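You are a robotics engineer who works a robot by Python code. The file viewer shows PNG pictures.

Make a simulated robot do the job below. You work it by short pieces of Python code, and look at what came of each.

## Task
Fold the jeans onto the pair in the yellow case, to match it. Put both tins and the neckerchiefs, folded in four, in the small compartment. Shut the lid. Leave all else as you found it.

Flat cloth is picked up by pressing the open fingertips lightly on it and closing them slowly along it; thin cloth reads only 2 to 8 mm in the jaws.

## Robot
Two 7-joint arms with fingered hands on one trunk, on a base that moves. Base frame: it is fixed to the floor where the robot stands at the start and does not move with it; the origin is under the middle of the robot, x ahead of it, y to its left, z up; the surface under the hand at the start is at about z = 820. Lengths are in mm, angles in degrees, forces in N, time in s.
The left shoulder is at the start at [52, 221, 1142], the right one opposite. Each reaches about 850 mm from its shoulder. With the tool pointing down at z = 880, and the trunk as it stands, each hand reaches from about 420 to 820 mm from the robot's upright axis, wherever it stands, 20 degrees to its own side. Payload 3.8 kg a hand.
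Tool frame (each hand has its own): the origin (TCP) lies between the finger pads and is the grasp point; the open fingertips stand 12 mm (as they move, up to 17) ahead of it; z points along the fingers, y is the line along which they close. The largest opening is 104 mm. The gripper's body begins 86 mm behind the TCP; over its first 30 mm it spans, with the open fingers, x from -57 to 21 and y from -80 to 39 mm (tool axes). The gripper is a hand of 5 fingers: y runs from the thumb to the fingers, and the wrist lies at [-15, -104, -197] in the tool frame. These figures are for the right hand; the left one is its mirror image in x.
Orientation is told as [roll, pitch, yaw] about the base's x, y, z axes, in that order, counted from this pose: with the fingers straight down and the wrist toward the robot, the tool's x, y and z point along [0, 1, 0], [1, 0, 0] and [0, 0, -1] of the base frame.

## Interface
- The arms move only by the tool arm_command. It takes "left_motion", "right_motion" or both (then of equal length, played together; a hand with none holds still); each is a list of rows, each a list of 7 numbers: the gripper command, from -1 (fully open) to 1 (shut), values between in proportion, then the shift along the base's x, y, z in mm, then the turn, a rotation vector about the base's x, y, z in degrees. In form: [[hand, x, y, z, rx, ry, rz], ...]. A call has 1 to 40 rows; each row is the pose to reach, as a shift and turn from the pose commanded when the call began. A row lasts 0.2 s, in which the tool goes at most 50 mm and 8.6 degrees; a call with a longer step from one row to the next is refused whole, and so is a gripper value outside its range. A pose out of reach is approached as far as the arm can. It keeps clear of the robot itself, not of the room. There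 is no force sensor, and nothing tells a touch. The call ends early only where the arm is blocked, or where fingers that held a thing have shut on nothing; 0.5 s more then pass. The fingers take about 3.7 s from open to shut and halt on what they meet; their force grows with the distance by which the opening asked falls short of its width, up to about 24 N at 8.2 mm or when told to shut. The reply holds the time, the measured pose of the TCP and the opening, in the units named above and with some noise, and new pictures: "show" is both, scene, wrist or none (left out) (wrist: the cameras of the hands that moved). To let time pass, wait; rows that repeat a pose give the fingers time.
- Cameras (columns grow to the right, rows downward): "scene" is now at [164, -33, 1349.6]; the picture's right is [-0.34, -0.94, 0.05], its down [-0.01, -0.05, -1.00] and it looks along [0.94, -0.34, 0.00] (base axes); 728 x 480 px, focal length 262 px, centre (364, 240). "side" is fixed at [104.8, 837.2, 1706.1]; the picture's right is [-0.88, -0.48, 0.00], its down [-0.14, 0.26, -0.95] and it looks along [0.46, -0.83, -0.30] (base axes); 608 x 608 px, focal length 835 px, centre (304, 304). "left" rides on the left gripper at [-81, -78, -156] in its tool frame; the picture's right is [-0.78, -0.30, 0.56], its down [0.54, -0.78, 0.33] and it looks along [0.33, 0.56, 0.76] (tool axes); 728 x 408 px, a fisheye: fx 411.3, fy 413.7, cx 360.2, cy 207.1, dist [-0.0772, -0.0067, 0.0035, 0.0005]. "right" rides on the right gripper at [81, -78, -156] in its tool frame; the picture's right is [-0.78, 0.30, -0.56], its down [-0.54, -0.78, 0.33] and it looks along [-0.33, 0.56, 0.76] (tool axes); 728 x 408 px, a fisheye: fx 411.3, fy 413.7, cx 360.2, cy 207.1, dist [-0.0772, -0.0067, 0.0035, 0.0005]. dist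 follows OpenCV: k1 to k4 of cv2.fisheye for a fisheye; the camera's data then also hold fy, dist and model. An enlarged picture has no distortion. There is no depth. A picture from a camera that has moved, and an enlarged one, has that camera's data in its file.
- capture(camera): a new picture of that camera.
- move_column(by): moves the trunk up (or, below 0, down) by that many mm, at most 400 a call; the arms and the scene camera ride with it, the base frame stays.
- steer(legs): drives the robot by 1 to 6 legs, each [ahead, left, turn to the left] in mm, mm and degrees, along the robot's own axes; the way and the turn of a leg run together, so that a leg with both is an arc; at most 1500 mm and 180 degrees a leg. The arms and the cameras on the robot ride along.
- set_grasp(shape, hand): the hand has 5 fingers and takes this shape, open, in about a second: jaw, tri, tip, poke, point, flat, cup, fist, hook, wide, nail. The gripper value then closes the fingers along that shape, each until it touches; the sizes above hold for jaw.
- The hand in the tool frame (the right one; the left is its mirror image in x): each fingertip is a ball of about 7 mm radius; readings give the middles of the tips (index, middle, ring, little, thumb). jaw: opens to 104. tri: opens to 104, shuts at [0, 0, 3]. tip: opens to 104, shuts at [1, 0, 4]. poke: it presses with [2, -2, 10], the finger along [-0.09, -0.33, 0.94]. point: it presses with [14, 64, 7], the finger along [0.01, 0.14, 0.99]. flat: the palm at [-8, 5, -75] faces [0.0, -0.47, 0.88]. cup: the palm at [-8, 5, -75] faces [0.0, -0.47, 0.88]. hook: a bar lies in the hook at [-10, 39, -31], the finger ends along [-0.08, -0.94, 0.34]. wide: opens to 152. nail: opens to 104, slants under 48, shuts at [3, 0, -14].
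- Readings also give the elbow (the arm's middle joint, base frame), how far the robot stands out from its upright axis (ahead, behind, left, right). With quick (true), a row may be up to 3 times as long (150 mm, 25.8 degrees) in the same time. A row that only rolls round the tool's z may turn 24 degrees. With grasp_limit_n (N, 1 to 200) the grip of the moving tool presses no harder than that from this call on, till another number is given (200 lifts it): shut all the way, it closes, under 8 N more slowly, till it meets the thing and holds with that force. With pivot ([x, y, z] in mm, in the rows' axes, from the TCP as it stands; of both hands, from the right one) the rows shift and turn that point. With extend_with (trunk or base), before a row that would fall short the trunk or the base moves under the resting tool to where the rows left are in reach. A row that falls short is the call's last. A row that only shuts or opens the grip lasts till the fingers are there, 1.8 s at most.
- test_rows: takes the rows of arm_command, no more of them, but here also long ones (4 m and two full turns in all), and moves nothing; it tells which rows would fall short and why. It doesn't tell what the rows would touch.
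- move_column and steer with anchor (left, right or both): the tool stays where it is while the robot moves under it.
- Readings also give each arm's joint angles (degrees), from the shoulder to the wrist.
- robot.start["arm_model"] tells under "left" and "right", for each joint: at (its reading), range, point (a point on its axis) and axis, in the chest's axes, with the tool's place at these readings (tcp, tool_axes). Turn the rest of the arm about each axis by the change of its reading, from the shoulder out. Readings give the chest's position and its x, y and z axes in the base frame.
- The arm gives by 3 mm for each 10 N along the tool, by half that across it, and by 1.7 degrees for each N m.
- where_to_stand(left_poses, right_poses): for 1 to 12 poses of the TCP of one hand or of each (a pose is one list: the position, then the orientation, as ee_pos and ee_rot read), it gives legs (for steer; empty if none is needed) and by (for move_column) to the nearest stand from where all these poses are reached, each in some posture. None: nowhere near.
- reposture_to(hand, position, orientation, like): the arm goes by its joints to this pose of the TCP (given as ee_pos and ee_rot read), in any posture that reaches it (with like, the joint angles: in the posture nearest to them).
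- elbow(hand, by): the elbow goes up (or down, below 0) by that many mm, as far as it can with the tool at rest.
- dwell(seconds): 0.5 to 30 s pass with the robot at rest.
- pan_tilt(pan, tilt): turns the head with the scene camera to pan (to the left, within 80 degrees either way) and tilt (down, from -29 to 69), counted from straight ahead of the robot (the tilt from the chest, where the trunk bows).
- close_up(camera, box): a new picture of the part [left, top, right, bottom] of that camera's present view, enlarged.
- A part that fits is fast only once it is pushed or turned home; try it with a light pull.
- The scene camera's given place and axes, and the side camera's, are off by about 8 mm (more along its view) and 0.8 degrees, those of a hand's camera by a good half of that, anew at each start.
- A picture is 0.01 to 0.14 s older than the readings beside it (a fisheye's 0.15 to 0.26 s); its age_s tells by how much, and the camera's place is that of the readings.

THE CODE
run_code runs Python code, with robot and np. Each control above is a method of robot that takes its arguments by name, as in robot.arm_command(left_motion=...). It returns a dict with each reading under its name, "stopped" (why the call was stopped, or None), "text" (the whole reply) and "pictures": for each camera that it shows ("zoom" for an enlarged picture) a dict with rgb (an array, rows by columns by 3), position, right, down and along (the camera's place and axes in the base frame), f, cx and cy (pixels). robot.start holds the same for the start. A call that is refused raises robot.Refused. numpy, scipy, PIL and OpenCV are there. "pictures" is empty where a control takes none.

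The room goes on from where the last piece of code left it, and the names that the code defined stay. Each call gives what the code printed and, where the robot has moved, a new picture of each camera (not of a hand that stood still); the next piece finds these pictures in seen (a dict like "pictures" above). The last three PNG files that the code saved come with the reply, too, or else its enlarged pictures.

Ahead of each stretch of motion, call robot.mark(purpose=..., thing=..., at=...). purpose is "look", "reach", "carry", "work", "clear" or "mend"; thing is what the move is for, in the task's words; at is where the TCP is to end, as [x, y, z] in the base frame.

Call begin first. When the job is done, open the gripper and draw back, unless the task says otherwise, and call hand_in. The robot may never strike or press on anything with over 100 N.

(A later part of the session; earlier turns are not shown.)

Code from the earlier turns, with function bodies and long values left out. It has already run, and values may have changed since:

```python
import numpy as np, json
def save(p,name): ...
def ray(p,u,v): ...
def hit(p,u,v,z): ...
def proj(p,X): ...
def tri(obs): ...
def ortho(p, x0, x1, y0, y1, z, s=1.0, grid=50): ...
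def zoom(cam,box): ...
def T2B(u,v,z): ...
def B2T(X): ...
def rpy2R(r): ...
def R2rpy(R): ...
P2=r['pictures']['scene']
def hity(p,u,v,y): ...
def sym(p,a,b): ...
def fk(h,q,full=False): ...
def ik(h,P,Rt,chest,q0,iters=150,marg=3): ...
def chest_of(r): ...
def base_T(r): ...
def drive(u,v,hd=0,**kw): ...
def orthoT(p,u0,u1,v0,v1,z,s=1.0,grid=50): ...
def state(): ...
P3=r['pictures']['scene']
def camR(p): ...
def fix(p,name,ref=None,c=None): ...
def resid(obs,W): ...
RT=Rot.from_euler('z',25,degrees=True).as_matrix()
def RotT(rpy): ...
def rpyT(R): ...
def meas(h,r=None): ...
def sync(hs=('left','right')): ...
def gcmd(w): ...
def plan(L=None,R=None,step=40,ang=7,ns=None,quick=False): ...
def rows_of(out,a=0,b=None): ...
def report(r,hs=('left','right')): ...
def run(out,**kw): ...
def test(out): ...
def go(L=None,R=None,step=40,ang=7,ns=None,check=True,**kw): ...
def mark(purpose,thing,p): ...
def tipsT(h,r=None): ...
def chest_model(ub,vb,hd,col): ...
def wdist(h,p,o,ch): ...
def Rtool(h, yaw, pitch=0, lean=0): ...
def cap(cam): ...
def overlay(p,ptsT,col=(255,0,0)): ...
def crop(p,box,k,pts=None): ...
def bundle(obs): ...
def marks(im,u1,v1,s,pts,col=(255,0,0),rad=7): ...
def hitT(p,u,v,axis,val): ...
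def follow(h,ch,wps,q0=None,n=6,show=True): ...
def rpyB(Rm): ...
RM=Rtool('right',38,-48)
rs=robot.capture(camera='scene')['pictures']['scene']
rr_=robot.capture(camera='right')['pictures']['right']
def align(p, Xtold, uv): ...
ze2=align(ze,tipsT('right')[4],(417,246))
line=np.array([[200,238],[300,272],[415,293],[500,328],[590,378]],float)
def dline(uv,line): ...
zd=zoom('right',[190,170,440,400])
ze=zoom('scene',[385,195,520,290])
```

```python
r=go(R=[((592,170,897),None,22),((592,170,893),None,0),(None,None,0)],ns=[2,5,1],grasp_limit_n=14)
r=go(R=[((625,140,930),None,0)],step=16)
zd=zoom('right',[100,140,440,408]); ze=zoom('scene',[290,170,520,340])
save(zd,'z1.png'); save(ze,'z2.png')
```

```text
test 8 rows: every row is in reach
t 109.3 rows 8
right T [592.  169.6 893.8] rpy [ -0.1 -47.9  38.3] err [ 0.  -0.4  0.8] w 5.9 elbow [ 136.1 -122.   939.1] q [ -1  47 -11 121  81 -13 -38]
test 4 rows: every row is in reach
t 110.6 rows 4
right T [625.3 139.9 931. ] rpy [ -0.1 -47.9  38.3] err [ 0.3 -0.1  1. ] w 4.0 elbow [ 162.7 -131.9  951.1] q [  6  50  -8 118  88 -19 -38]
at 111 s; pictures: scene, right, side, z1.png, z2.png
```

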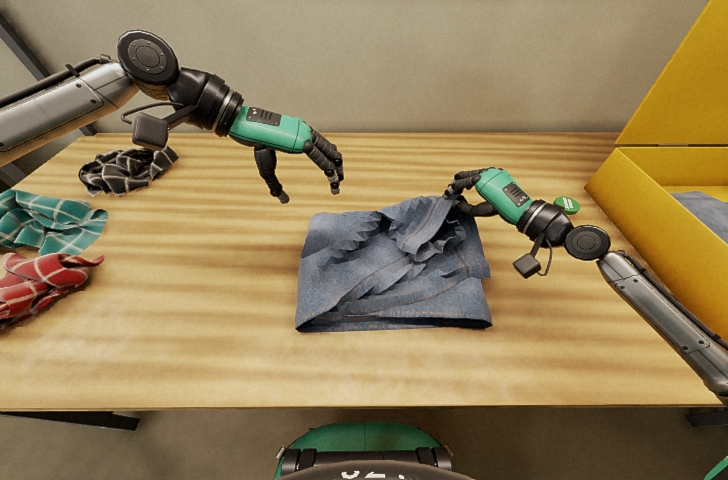

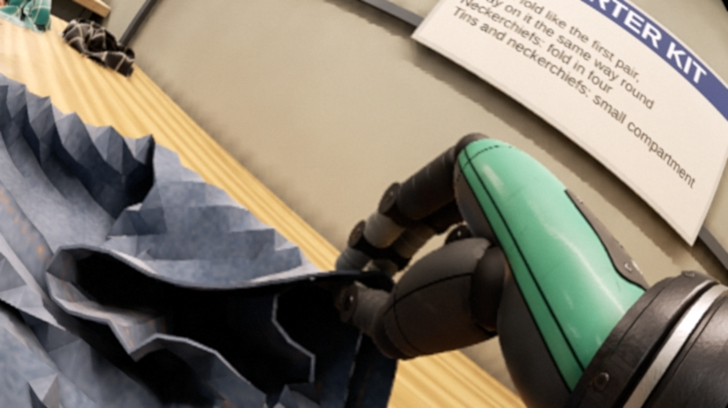

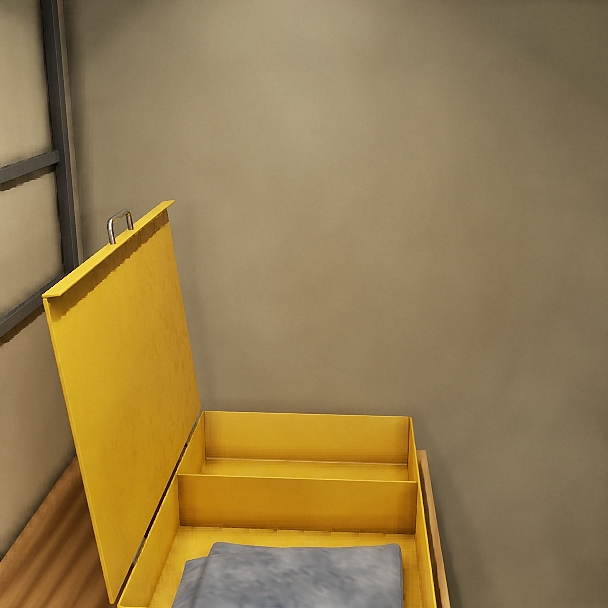

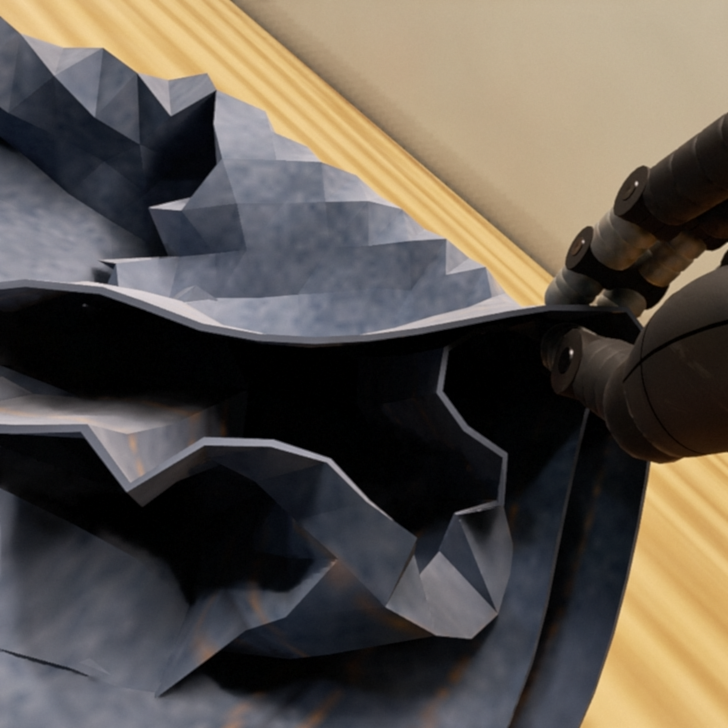

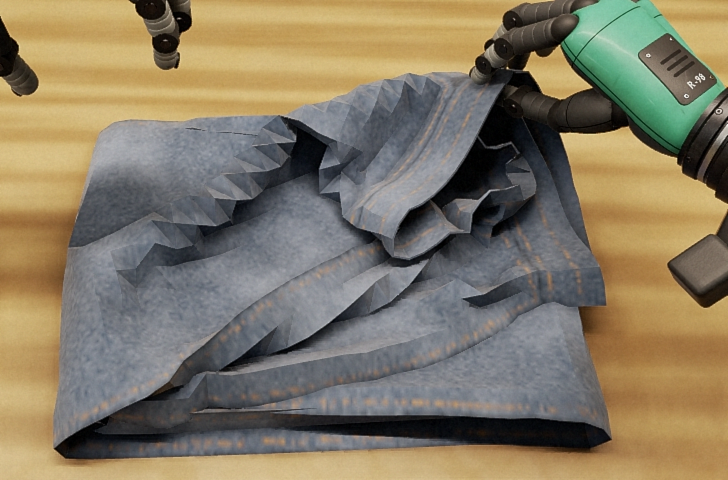

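```python
mark('mend','jeans waistband',(674,88,892))
r=go(R=[((658,105,925),Rtool('right',30,-30,-20),0),((676,86,894),Rtool('right',18,-10,-42),0)],step=14,ang=6)
rs=robot.capture(camera='scene')['pictures']['scene']
zz=zoom('scene',[280,170,530,340]); save(orthoT(fix(zz,'scene',rs),350,750,0,500,860,2.2),'o1.png'); save(zz,'z1.png')
```

```text
test 10 rows: every row is in reach
t 113.3 rows 10
right T [675.9  86.9 894.5] rpy [ 42.2 -10.   17.8] err [-0.1  0.9  0.5] w 3.1 elbow [ 272.5 -116.   981. ] q [ 40  47 -23  81 100 -58  -9]
at 114 s; pictures: scene, right, side, o1.png, z1.png
```

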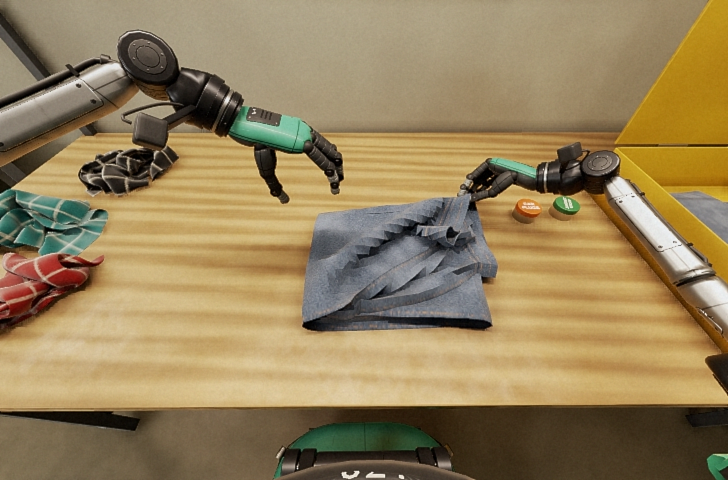

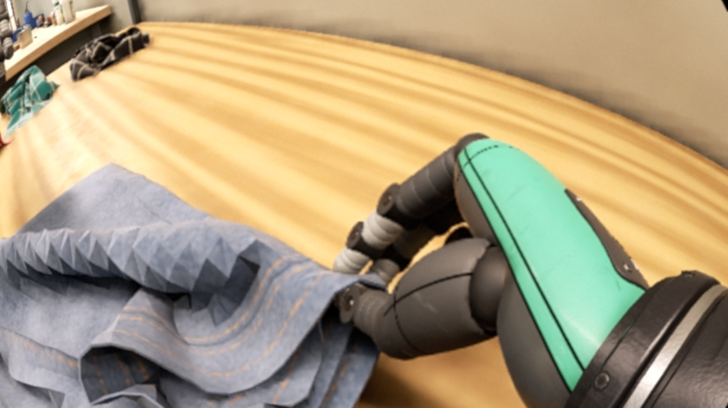

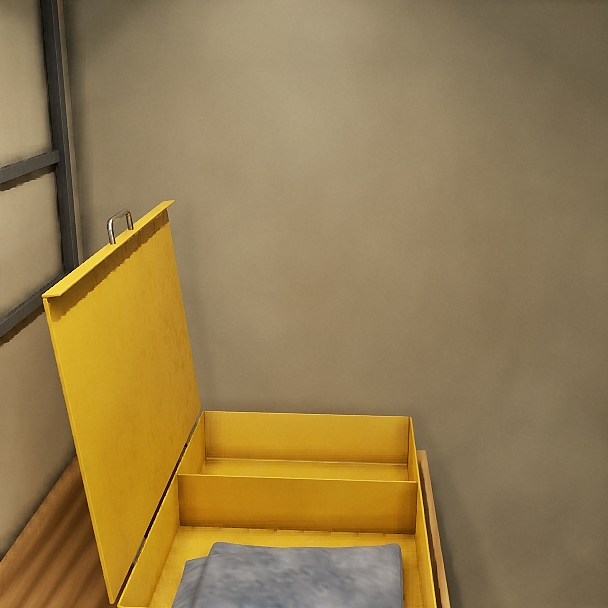

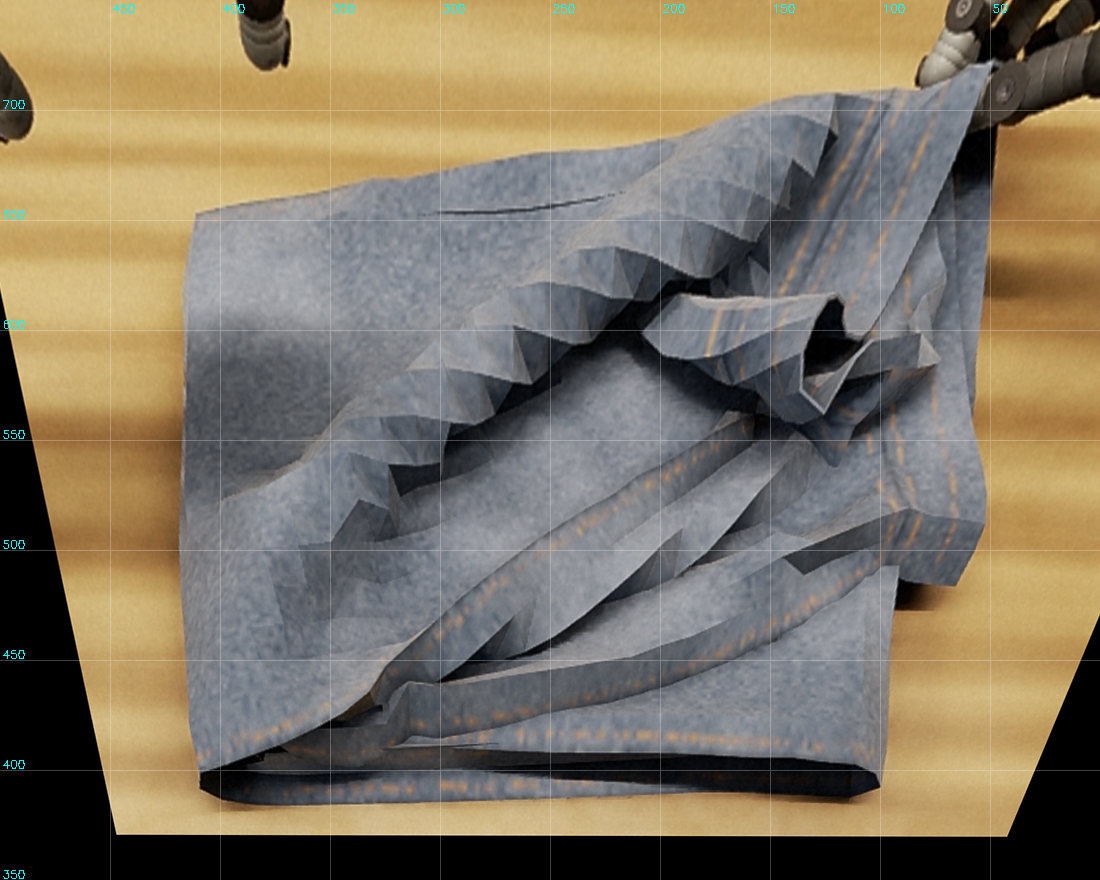

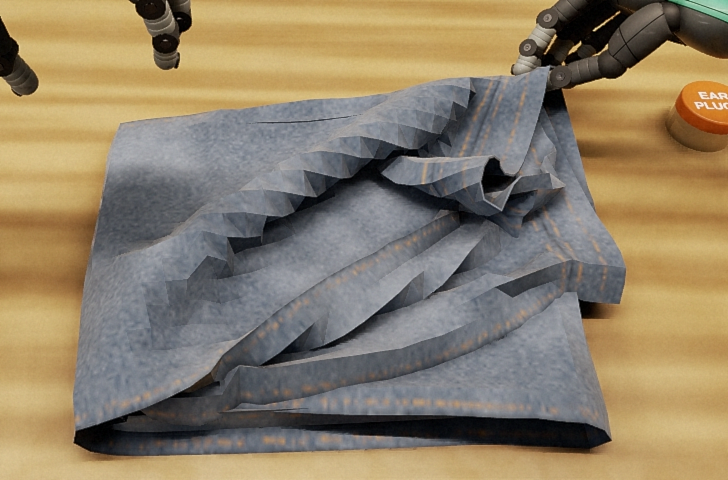

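```python
rl=robot.capture(camera='left')['pictures']['left']; rr_=robot.capture(camera='right')['pictures']['right']
za=fix(zoom('scene',[405,190,505,275]),'scene',rs); save(za,'z1.png')
zb=fix(zoom('left',[350,50,480,190]),'left',rl); save(zb,'z2.png')
zd=fix(zoom('right',[60,290,330,408]),'right',rr_); save(zd,'z3.png')
```

```text
at 114 s; pictures: z1.png, z2.png, z3.png
```

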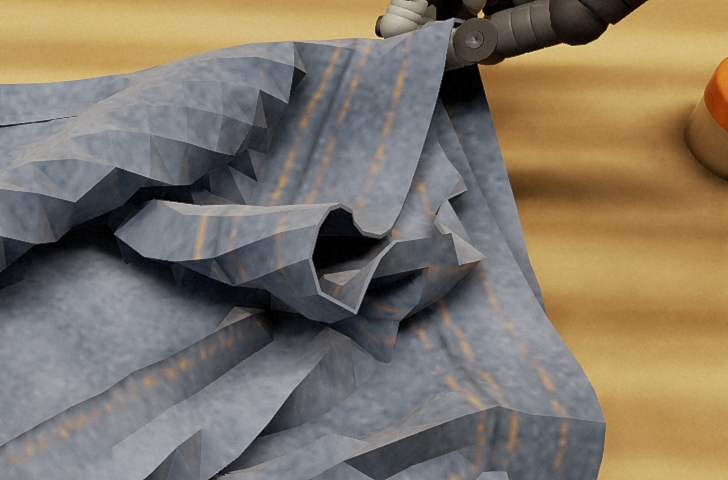

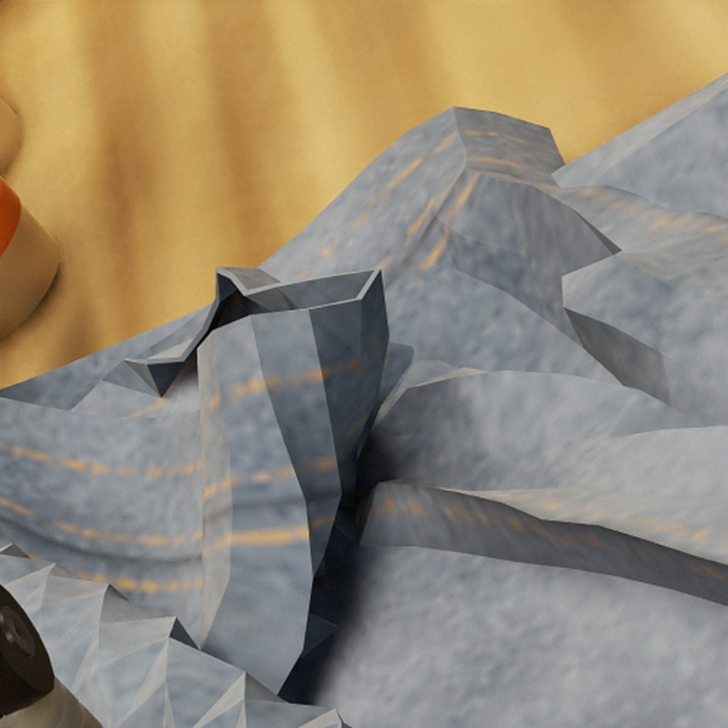

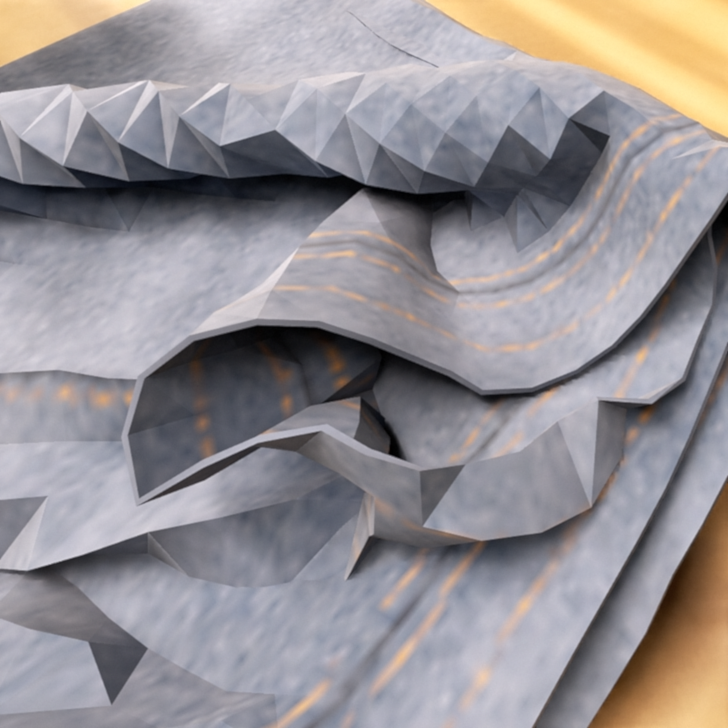

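```python
for nme,o in {'B':[(za,390,241),(zb,247,291),(zd,325,428)],'loopLow':[(za,356,313),(zb,381,271),(zd,139,501)],'loopMid':[(za,320,294),(zb,360,301),(zd,126,440)],'loopTop':[(za,338,205),(zb,215,335),(zd,258,323)],'k1':[(za,451,233),(zb,231,278),(zd,420,468)],'k2':[(za,483,258),(zb,218,268),(zd,425,527)],'loopBack':[(za,115,234),(zb,282,695),(zd,368,187)],'tip':[(za,390,362),(zd,347,579)],'A':[(za,604,425),(zb,456,108)],'seam':[(za,235,309),(zb,385,482)]}.items():
    X,e=tri(o); print(nme,B2T(X),e)
```

```text
B [563.8 123.6 894.4] [0.9, 3.5, 3.8]
loopLow [533.9 142.9 892.1] [2.4, 3.5, 4.2]
loopMid [538.5 154.5 896.5] [2.0, 3.0, 3.5]
loopTop [568.5 146.1 906.9] [3.2, 3.8, 3.7]
k1 [570.6 101.7 889. ] [3.5, 5.1, 4.8]
k2 [567.5  91.9 885.9] [5.6, 2.4, 3.9]
loopBack [599.6 208.6 859.8] [1.0, 9.3, 10.2]
tip [545.9 117.3 852.3] [2.8, 2.8]
A [508.1  55.1 861.4] [1.7, 1.7]
seam [553.4 173.2 867.1] [2.2, 2.2]
at 114 s; pictures: none, as the robot has not moved
```

```python
RB=Rtool('right',18,-12,0)
r=go(R=[((678,86,886),None,0),((678,82,888),None,26),((672,50,915),Rtool('right',18,-10,-30),30),((610,80,950),Rtool('right',18,-11,-8),32),((566,110,925),RB,32)],ns=[1,4,3,4,3])
rs=robot.capture(camera='scene')['pictures']['scene']; rr_=robot.capture(camera='right')['pictures']['right']
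za=fix(zoom('scene',[405,190,505,275]),'scene',rs); save(overlay(za,tipsT('right')),'z1.png')
zd=fix(zoom('right',[200,200,440,408]),'right',rr_); save(zd,'z3.png')
```

```text
test 15 rows: every row is in reach
t 118.1 rows 15
right T [566.4 110.3 926. ] rpy [  0.2 -12.3  17.9] err [0.4 0.3 1. ] w 32.5 elbow [ 206.7 -183.6 1055. ] q [ 32  71 -29 134  46 -58  40]
at 118 s; pictures: scene, right, side, z1.png, z3.png
```

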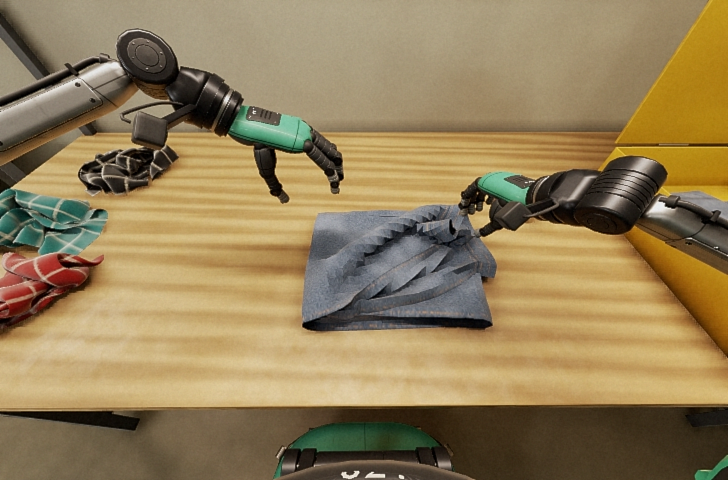

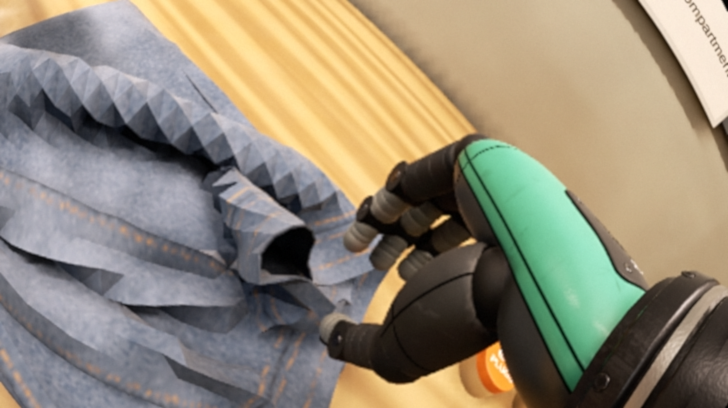

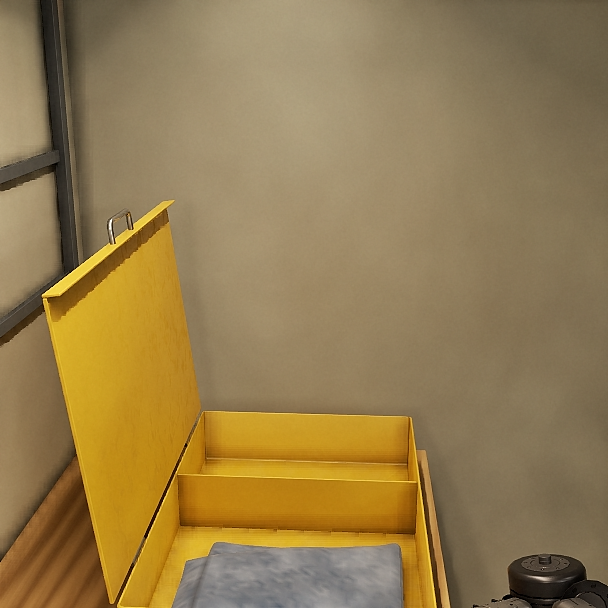

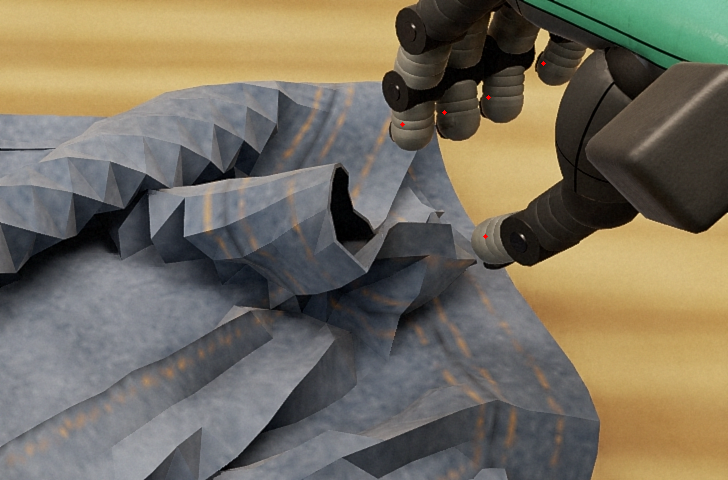

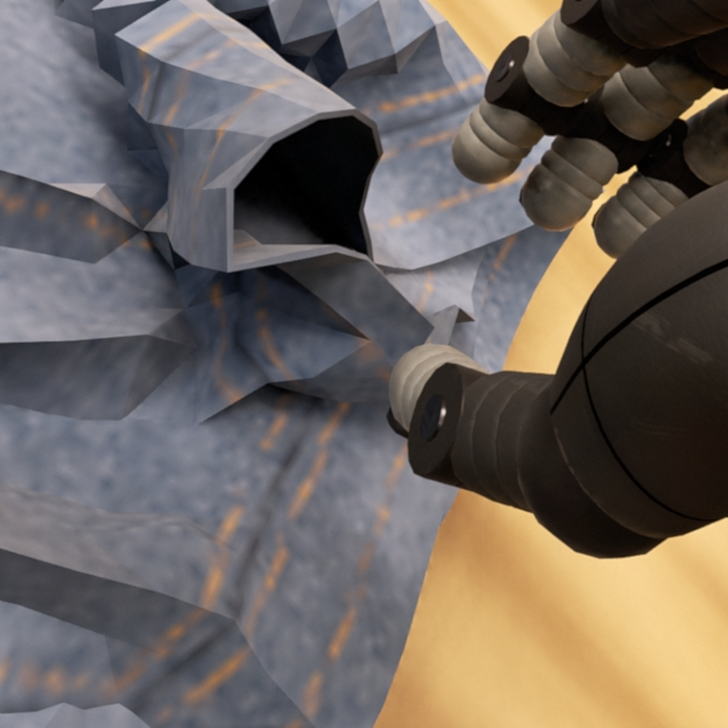

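```python
za2=align(za,tipsT('right')[4],(493,243))
for nme,o in {'B':[(za2,385,232),(zd,365,257)],'loopLow':[(za2,366,273),(zd,228,271)],'loopTop':[(za2,338,164),(zd,362,112)],'k':[(za2,426,258),(zd,369,339)],'tip':[(za2,390,356),(zd,201,423)],'k3':[(za2,445,212),(zd,474,320)]}.items():
    X,e=tri(o); print(nme,B2T(X),e)
print(tipsT('right'))
```

```text
shift [2.3 2.3 0.7]
B [581.4 120.3 883.5] [1.1, 1.1]
loopLow [542.3 141.5 905.5] [0.0, 0.0]
loopTop [582.6 144.3 914.7] [0.4, 0.4]
k [567.9 109.  883.8] [0.4, 0.4]
tip [542.9 121.  859.9] [0.4, 0.4]
k3 [609.8  84.7 862. ] [0.4, 0.4]
[[586.9 122.4 927.1]
 [592.4 106.8 927. ]
 [597.2  91.4 929.9]
 [600.3  76.3 942.1]
 [544.3 103.4 918. ]]
at 118 s; pictures: none, as the robot has not moved
```

```python
r=go(R=[((574,112,900),Rtool('right',18,-4,0),38),((574,112,875),Rtool('right',18,-2,0),38)],ns=[2,3])
r=go(R=[((573,112,875),None,0),(None,None,0)],ns=[7,1],grasp_limit_n=12)
z0=zoom('right',[200,200,440,408]); save(z0,'z3.png')
r=go(R=[((545,98,905),Rtool('right',20,-8,0),0)],step=14)
zz=zoom('scene',[280,170,530,340]); save(zz,'z1.png')
```

```text
test 5 rows: every row is in reach
t 119.5 rows 5
right T [574.  111.8 875.6] rpy [ 0.  -2.2 18.1] err [ 0.  -0.2  0.6] w 37.5 elbow [ 235.2 -160.5 1019.9] q [ 37  62 -36 124  47 -67  32]
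test 8 rows: every row is in reach
t 122.4 rows 8
right T [572.9 112.1 875.8] rpy [ 0.1 -2.2 18.1] err [-0.1  0.1  0.8] w 11.5 elbow [ 235.  -161.4 1019.9] q [ 37  62 -36 125  47 -67  32]
test 4 rows: every row is in reach
t 123.7 rows 4
right T [544.5  98.5 906.2] rpy [-0.  -8.1 20.2] err [-0.5  0.5  1.2] w 10.8 elbow [ 192.8 -192.5 1075.9] q [ 28  77 -28 134  50 -55  37]
at 124 s; pictures: scene, right, side, z3.png, z1.png
```

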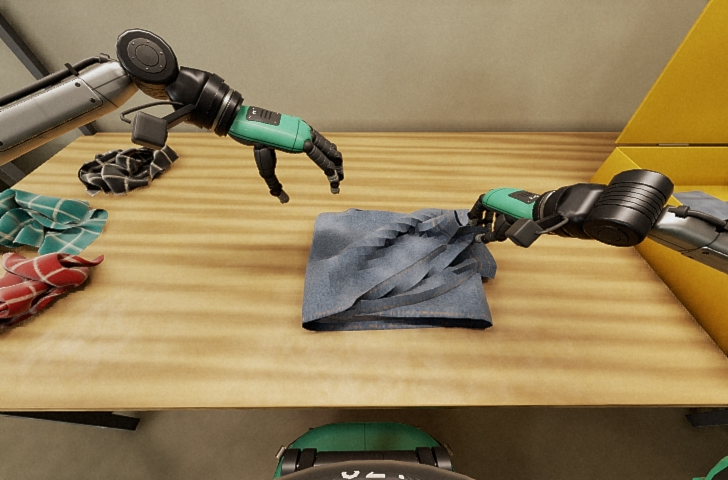

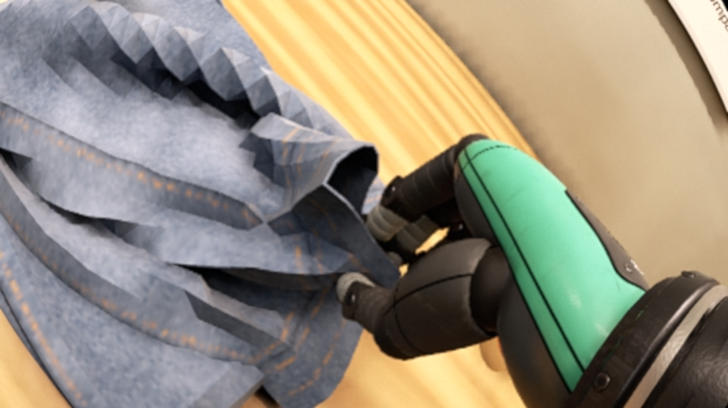

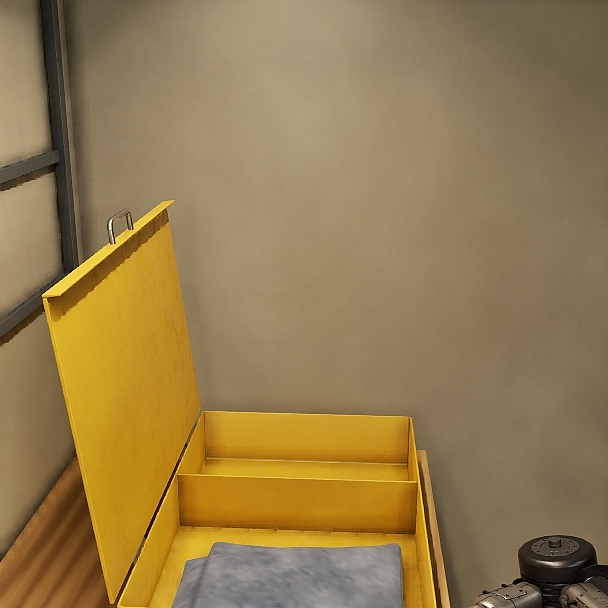

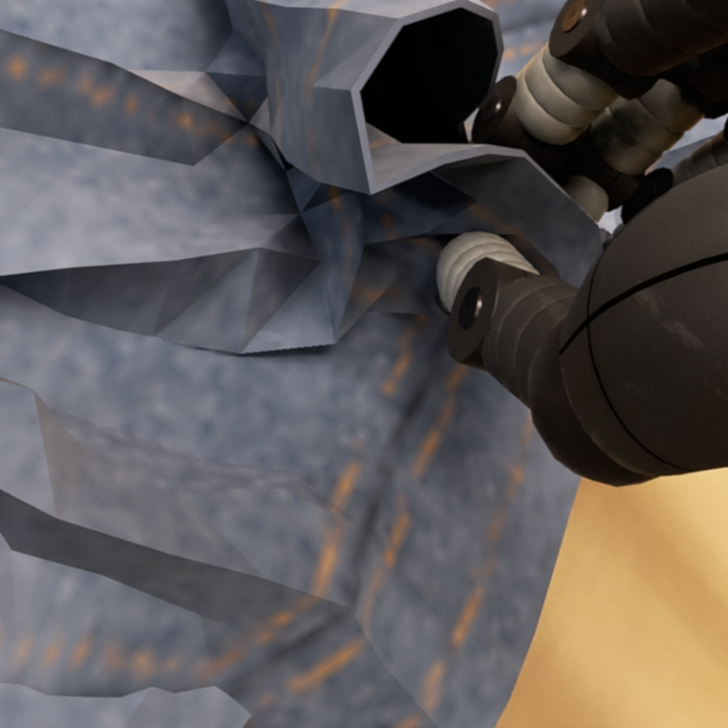

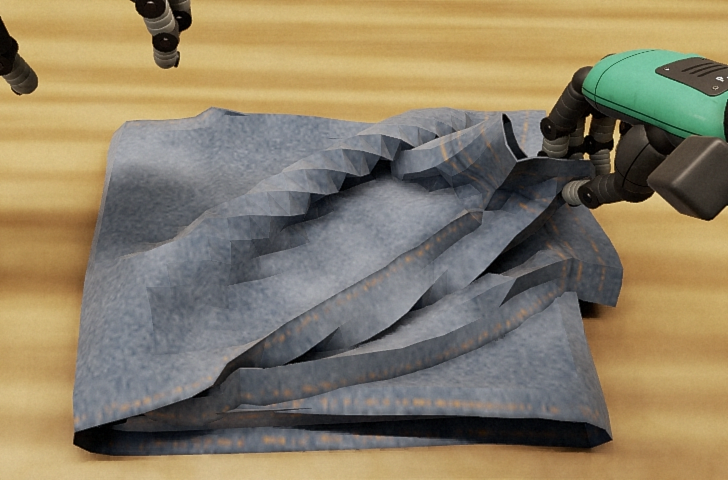

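```python
r=go(R=[((535,75,905),Rtool('right',55,-22,0),0),((535,58,890),Rtool('right',85,-38,0),0)],step=12,ang=7)
rs=robot.capture(camera='scene')['pictures']['scene']
zz=zoom('scene',[280,170,530,340]); save(orthoT(fix(zz,'scene',rs),350,750,0,500,860,2.2),'o1.png'); save(zz,'z1.png')
```

```text
test 11 rows: every row is in reach
t 126.7 rows 11
right T [535.3  58.6 890.7] rpy [  0.2 -38.2  85.2] err [0.3 0.6 0.7] w 10.8 elbow [ 212.1 -179.6 1047. ] q [ 34  70 -37  88 149 -73 -96]
at 127 s; pictures: scene, right, side, o1.png, z1.png
```

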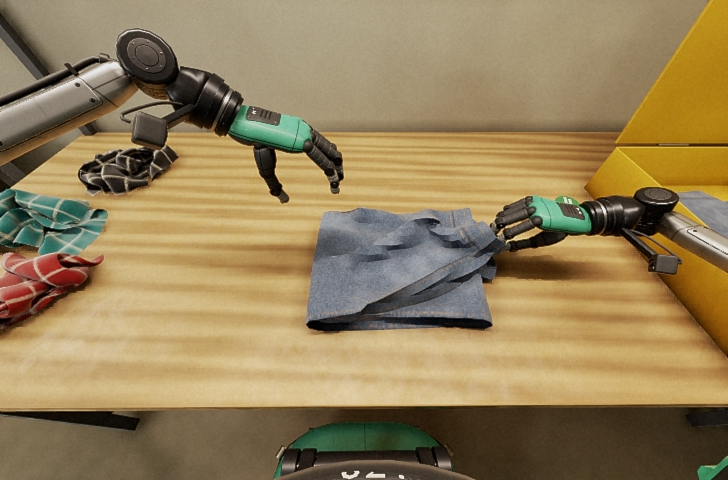

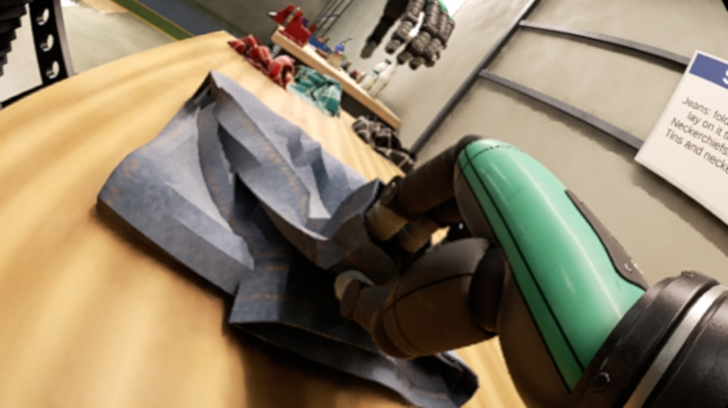

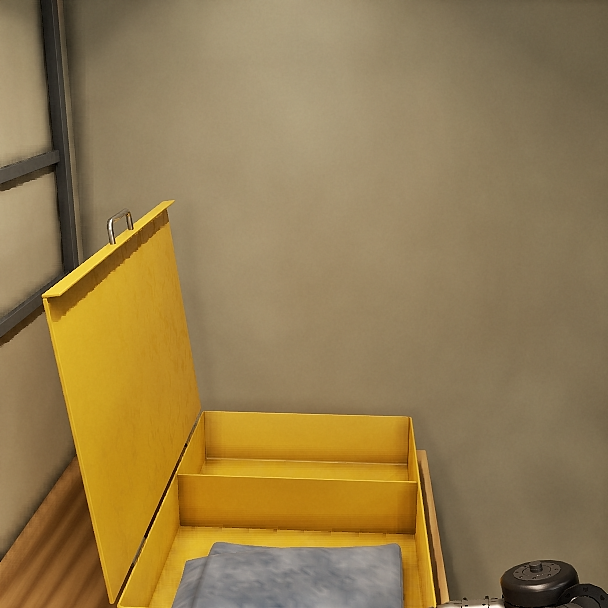

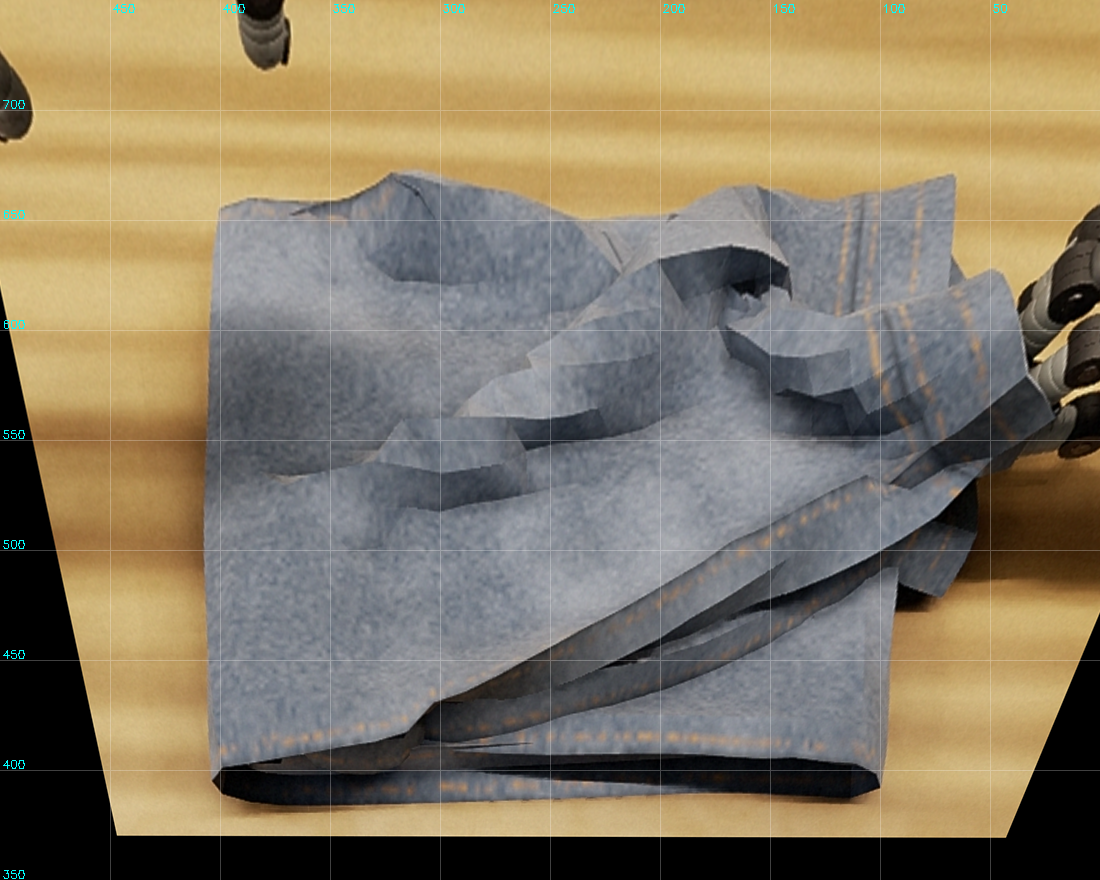

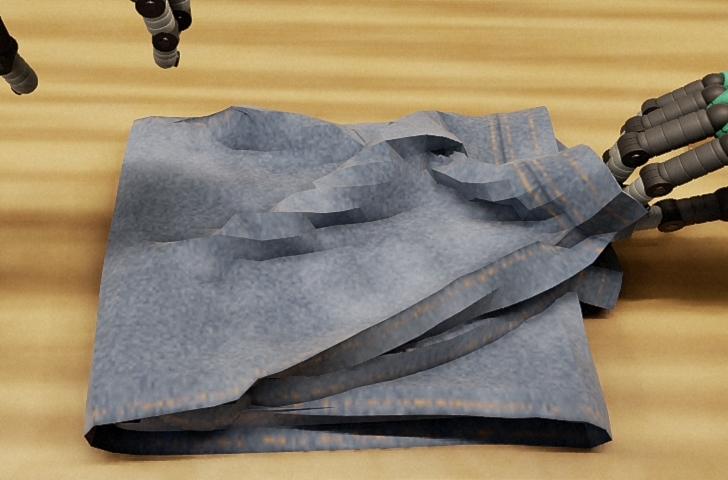

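```python
r=go(R=[((503,64,884),Rtool('right',90,-40,0),0)],step=10)
mark('clear','jeans waistband',(500,-10,930))
r=go(R=[((503,60,886),None,30),((503,20,900),None,36),((510,-10,950),Rtool('right',75,-30,0),44)],ns=[4,3,3])
rs=robot.capture(camera='scene')['pictures']['scene']
zz=zoom('scene',[280,170,530,340]); save(orthoT(fix(zz,'scene',rs),350,750,0,500,860,2.2),'o1.png'); save(zz,'z1.png')
```

```text
test 4 rows: every row is in reach
t 128.0 rows 4
right T [502.8  64.6 884.3] rpy [  0.3 -40.   89.9] err [-0.2  0.6  0.3] w 10.8 elbow [ 203.3 -184.  1054.1] q [  31   72  -38   91  153  -75 -101]
test 10 rows: every row is in reach
t 131.3 rows 10
right T [509.5 -10.5 950.8] rpy [ -0.1 -30.2  75.3] err [-0.5 -0.5  0.8] w 43.1 elbow [ 158.  -205.1 1156.9] q [ 35  95 -42  99 164 -64 -97]
at 132 s; pictures: scene, right, side, o1.png, z1.png
```

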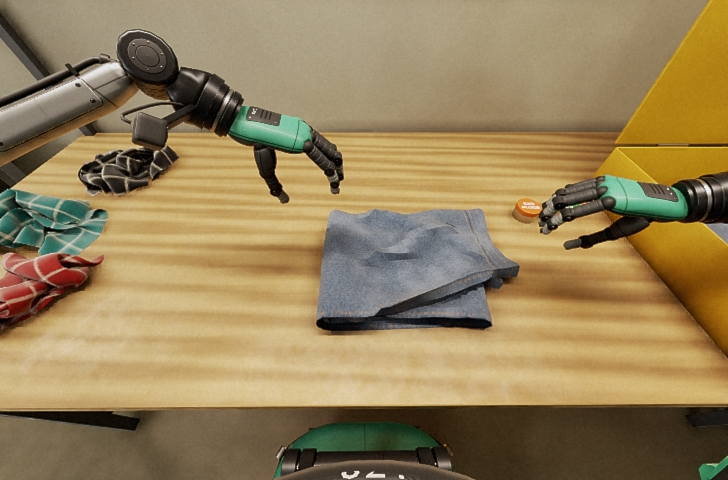

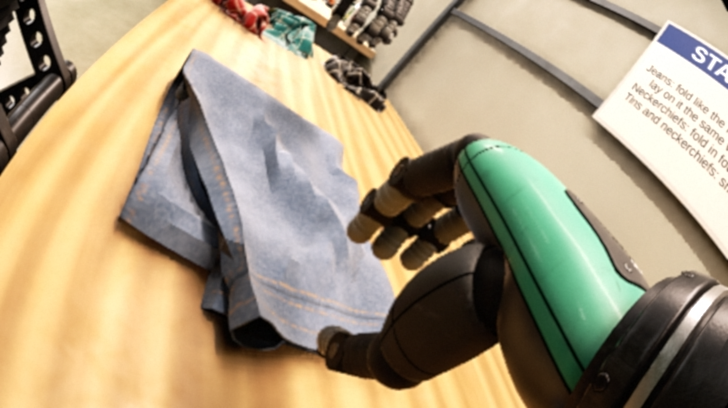

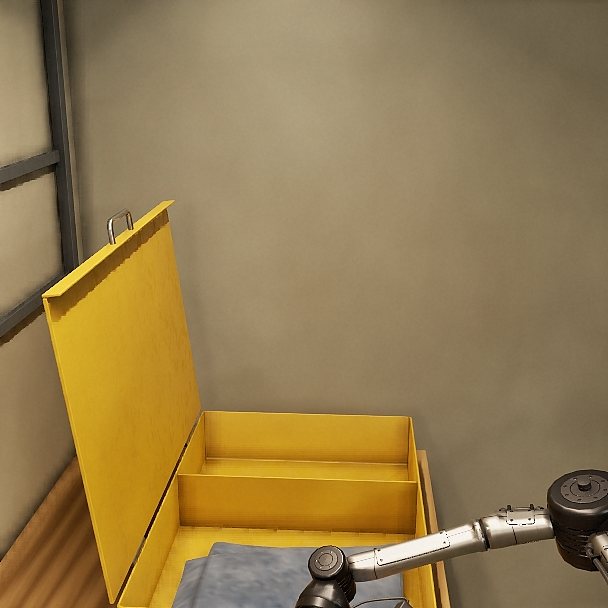

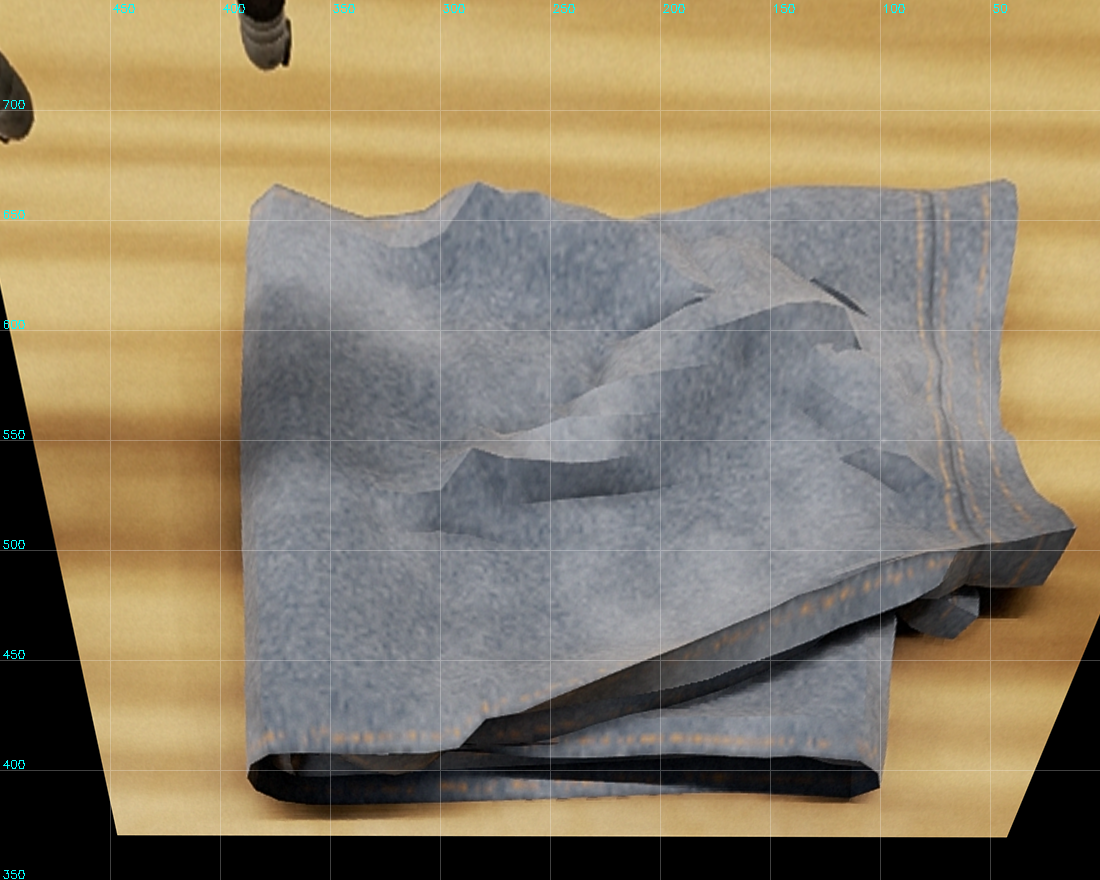

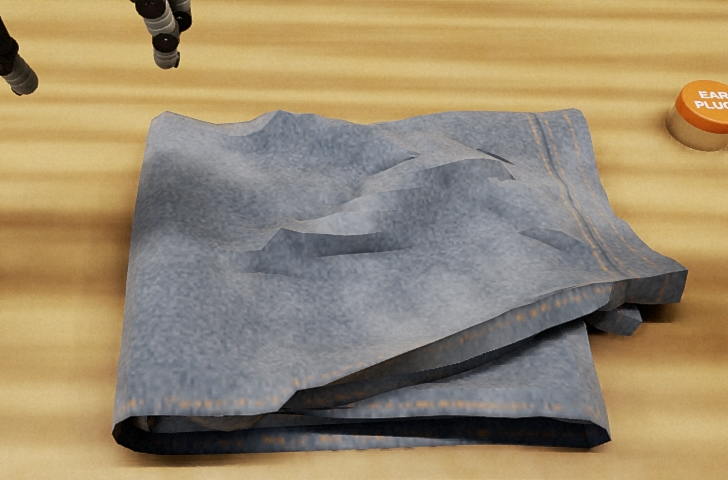

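```python
P2f=fix(P2,'scene')
print('right wall foot',[B2T(hit(P2f,u,v,0)).round() for u,v in[(530,255),(590,322),(650,390)]])
print('right table foot',[B2T(hit(P2f,u,v,20)).round() for u,v in[(506,259),(522,243)]])
sc=cap('scene')
print('feet',[B2T(hit(sc,u,v,20)).round() for u,v in[(137,425),(690,420)]])
P3f=fix(P3,'scene'); print('feet P3',[B2T(hit(P3f,u,v,20)).round() for u,v in[(150,350),(643,343)]])
ch=chest_of(state())
q,_=follow('left',ch,[((527,372,850),Rtool('left',-90,-9)),((527,335,840),Rtool('left',-90,-35)),((527,200,1080),Rtool('left',-90,-20)),((540,200,1310),Rtool('left',-60,-15)),((600,340,1320),Rtool('left',0,-10))])
ch=chest_model(85,-480,0,0)
follow('left',ch,[((600,-450,1320),Rtool('left',0,-10)),((740,-482,1200),Rtool('left',0,-10)),((560,-482,1050),Rtool('left',0,-10)),((420,-482,900),Rtool('left',0,10))],q0=q)
ch=chest_model(20,-480,0,0)
follow('left',ch,[((600,-450,1320),Rtool('left',0,-10)),((740,-482,1200),Rtool('left',0,-10)),((560,-482,1050),Rtool('left',0,-10)),((420,-482,900),Rtool('left',0,10))],q0=q)
```

```text
right wall foot [array([  303., -1134.,     0.]), array([  -89., -1138.,     0.]), array([ -397., -1137.,     0.])]
right table foot [array([ 336., -987.,   20.]), array([  375., -1130.,    20.])]
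feet [array([ 330., 1202.,   20.]), array([ 342., -983.,   20.])]
feet P3 [array([ 333., 1209.,   20.]), array([ 339., -979.,   20.])]
   (527, 372, 850) e0 [ 75  53 -81 106 108 -51 -52] elbow [ 320.  746. 1067.]
   (527, 335, 840) e0 [ 54  50 -68  98 135 -46 -85] elbow [ 292.  738. 1007.]
   (527, 200, 1080) e0 [100  30 -78  99 116 -50 -27] elbow [ 402.  654. 1156.]
   (540, 200, 1310) e0 [134  20 -78  81 112 -66  12] elbow [ 364.  603. 1312.]
   (600, 340, 1320) e0 [151  22 -97  80  96 -86  57] elbow [ 309.  615. 1364.]
   (600, -450, 1320) e0 [151  22 -97  80  96 -86  57] elbow [ 310. -175. 1364.]
   (740, -482, 1200) e0 [ 134   10 -105   62   88  -70   54] elbow [ 379. -235. 1306.]
   (560, -482, 1050) e0 [ 139   26 -112  120   72  -72   98] elbow [ 352. -158. 1315.]
   (420, -482, 900) e0 [ 127   21 -117  134   73  -70  115] elbow [ 390. -179. 1268.]
   (600, -450, 1320) e0 [146  15 -99  65  94 -82  49] elbow [ 271. -210. 1352.]
   (740, -482, 1200) e0 [ 126   -6 -103   27   91  -67   35] elbow [ 331. -316. 1268.]
   (560, -482, 1050) e0 [ 136   23 -114  107   72  -66   90] elbow [ 302. -170. 1301.]
   (420, -482, 900) e0 [ 126   22 -119  123   74  -66  104] elbow [ 327. -172. 1257.]
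at 132 s; pictures: none, as the robot has not moved
```

```python
def pinch_pose(h,yaw,fing,thumb_z,w,lean=0):
    # pose for which the finger tips' middle is at fing (T) and the thumb tip at height thumb_z
    s=w+14; pit=-np.degrees(np.arcsin((fing[2]-thumb_z)/s)); Rm=Rtool(h,yaw,pit,lean)
    p=np.array(fing,float)-RT.T@Rm@np.array([0,s/2,3.6]); return (tuple(p),Rm,w)
mark('reach','folded jeans',(527,372,840))
p0=pinch_pose('left',-90,(527,320,847),828.5,90); print(p0[0],rpyT(p0[1]))
up=lambda w,dz,g=None:((w[0][0],w[0][1],w[0][2]+dz),w[1],w[2] if g is None else g)
r=go(L=[up(p0,110),up(p0,45)],R=[((540,-60,1040),Rtool('right',45,-20),50),((560,-80,1100),Rtool('right',15,-15),60)],ns=[6,5])
cl=cap('left'); print(tipsT('left'))
save(marks(orthoT(cl,380,680,250,500,842,2.4,25),680,500,2.4,tipsT('left')),'o1.png')
```

```text
(np.float64(527.0), np.float64(371.8110549256317), np.float64(841.2925848676325)) [ -0.  -10.2 -90. ]
test 11 rows: every row is in reach
t 135.3 rows 11
left T [526.3 370.6 887.6] rpy [  0.1 -10.  -90. ] err [-0.7 -1.2  1.3] w 90.8 elbow [ 318.6  749.6 1078.1] q [ 77  54 -78 108 110 -53 -49]
right T [ 560.   -79.1 1101.3] rpy [  0.1 -15.3  15.4] err [-0.   0.9  1.3] w 59.2 elbow [  89.4 -158.5 1296.1] q [ 36 125 -26 117 131 -30 -13]
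[[519.9 318.2 892.9]
 [538.1 318.  893. ]
 [553.7 319.6 896.8]
 [569.3 322.2 913.9]
 [526.  422.4 875.4]]
at 135 s; pictures: scene, right, left, side, o1.png
```

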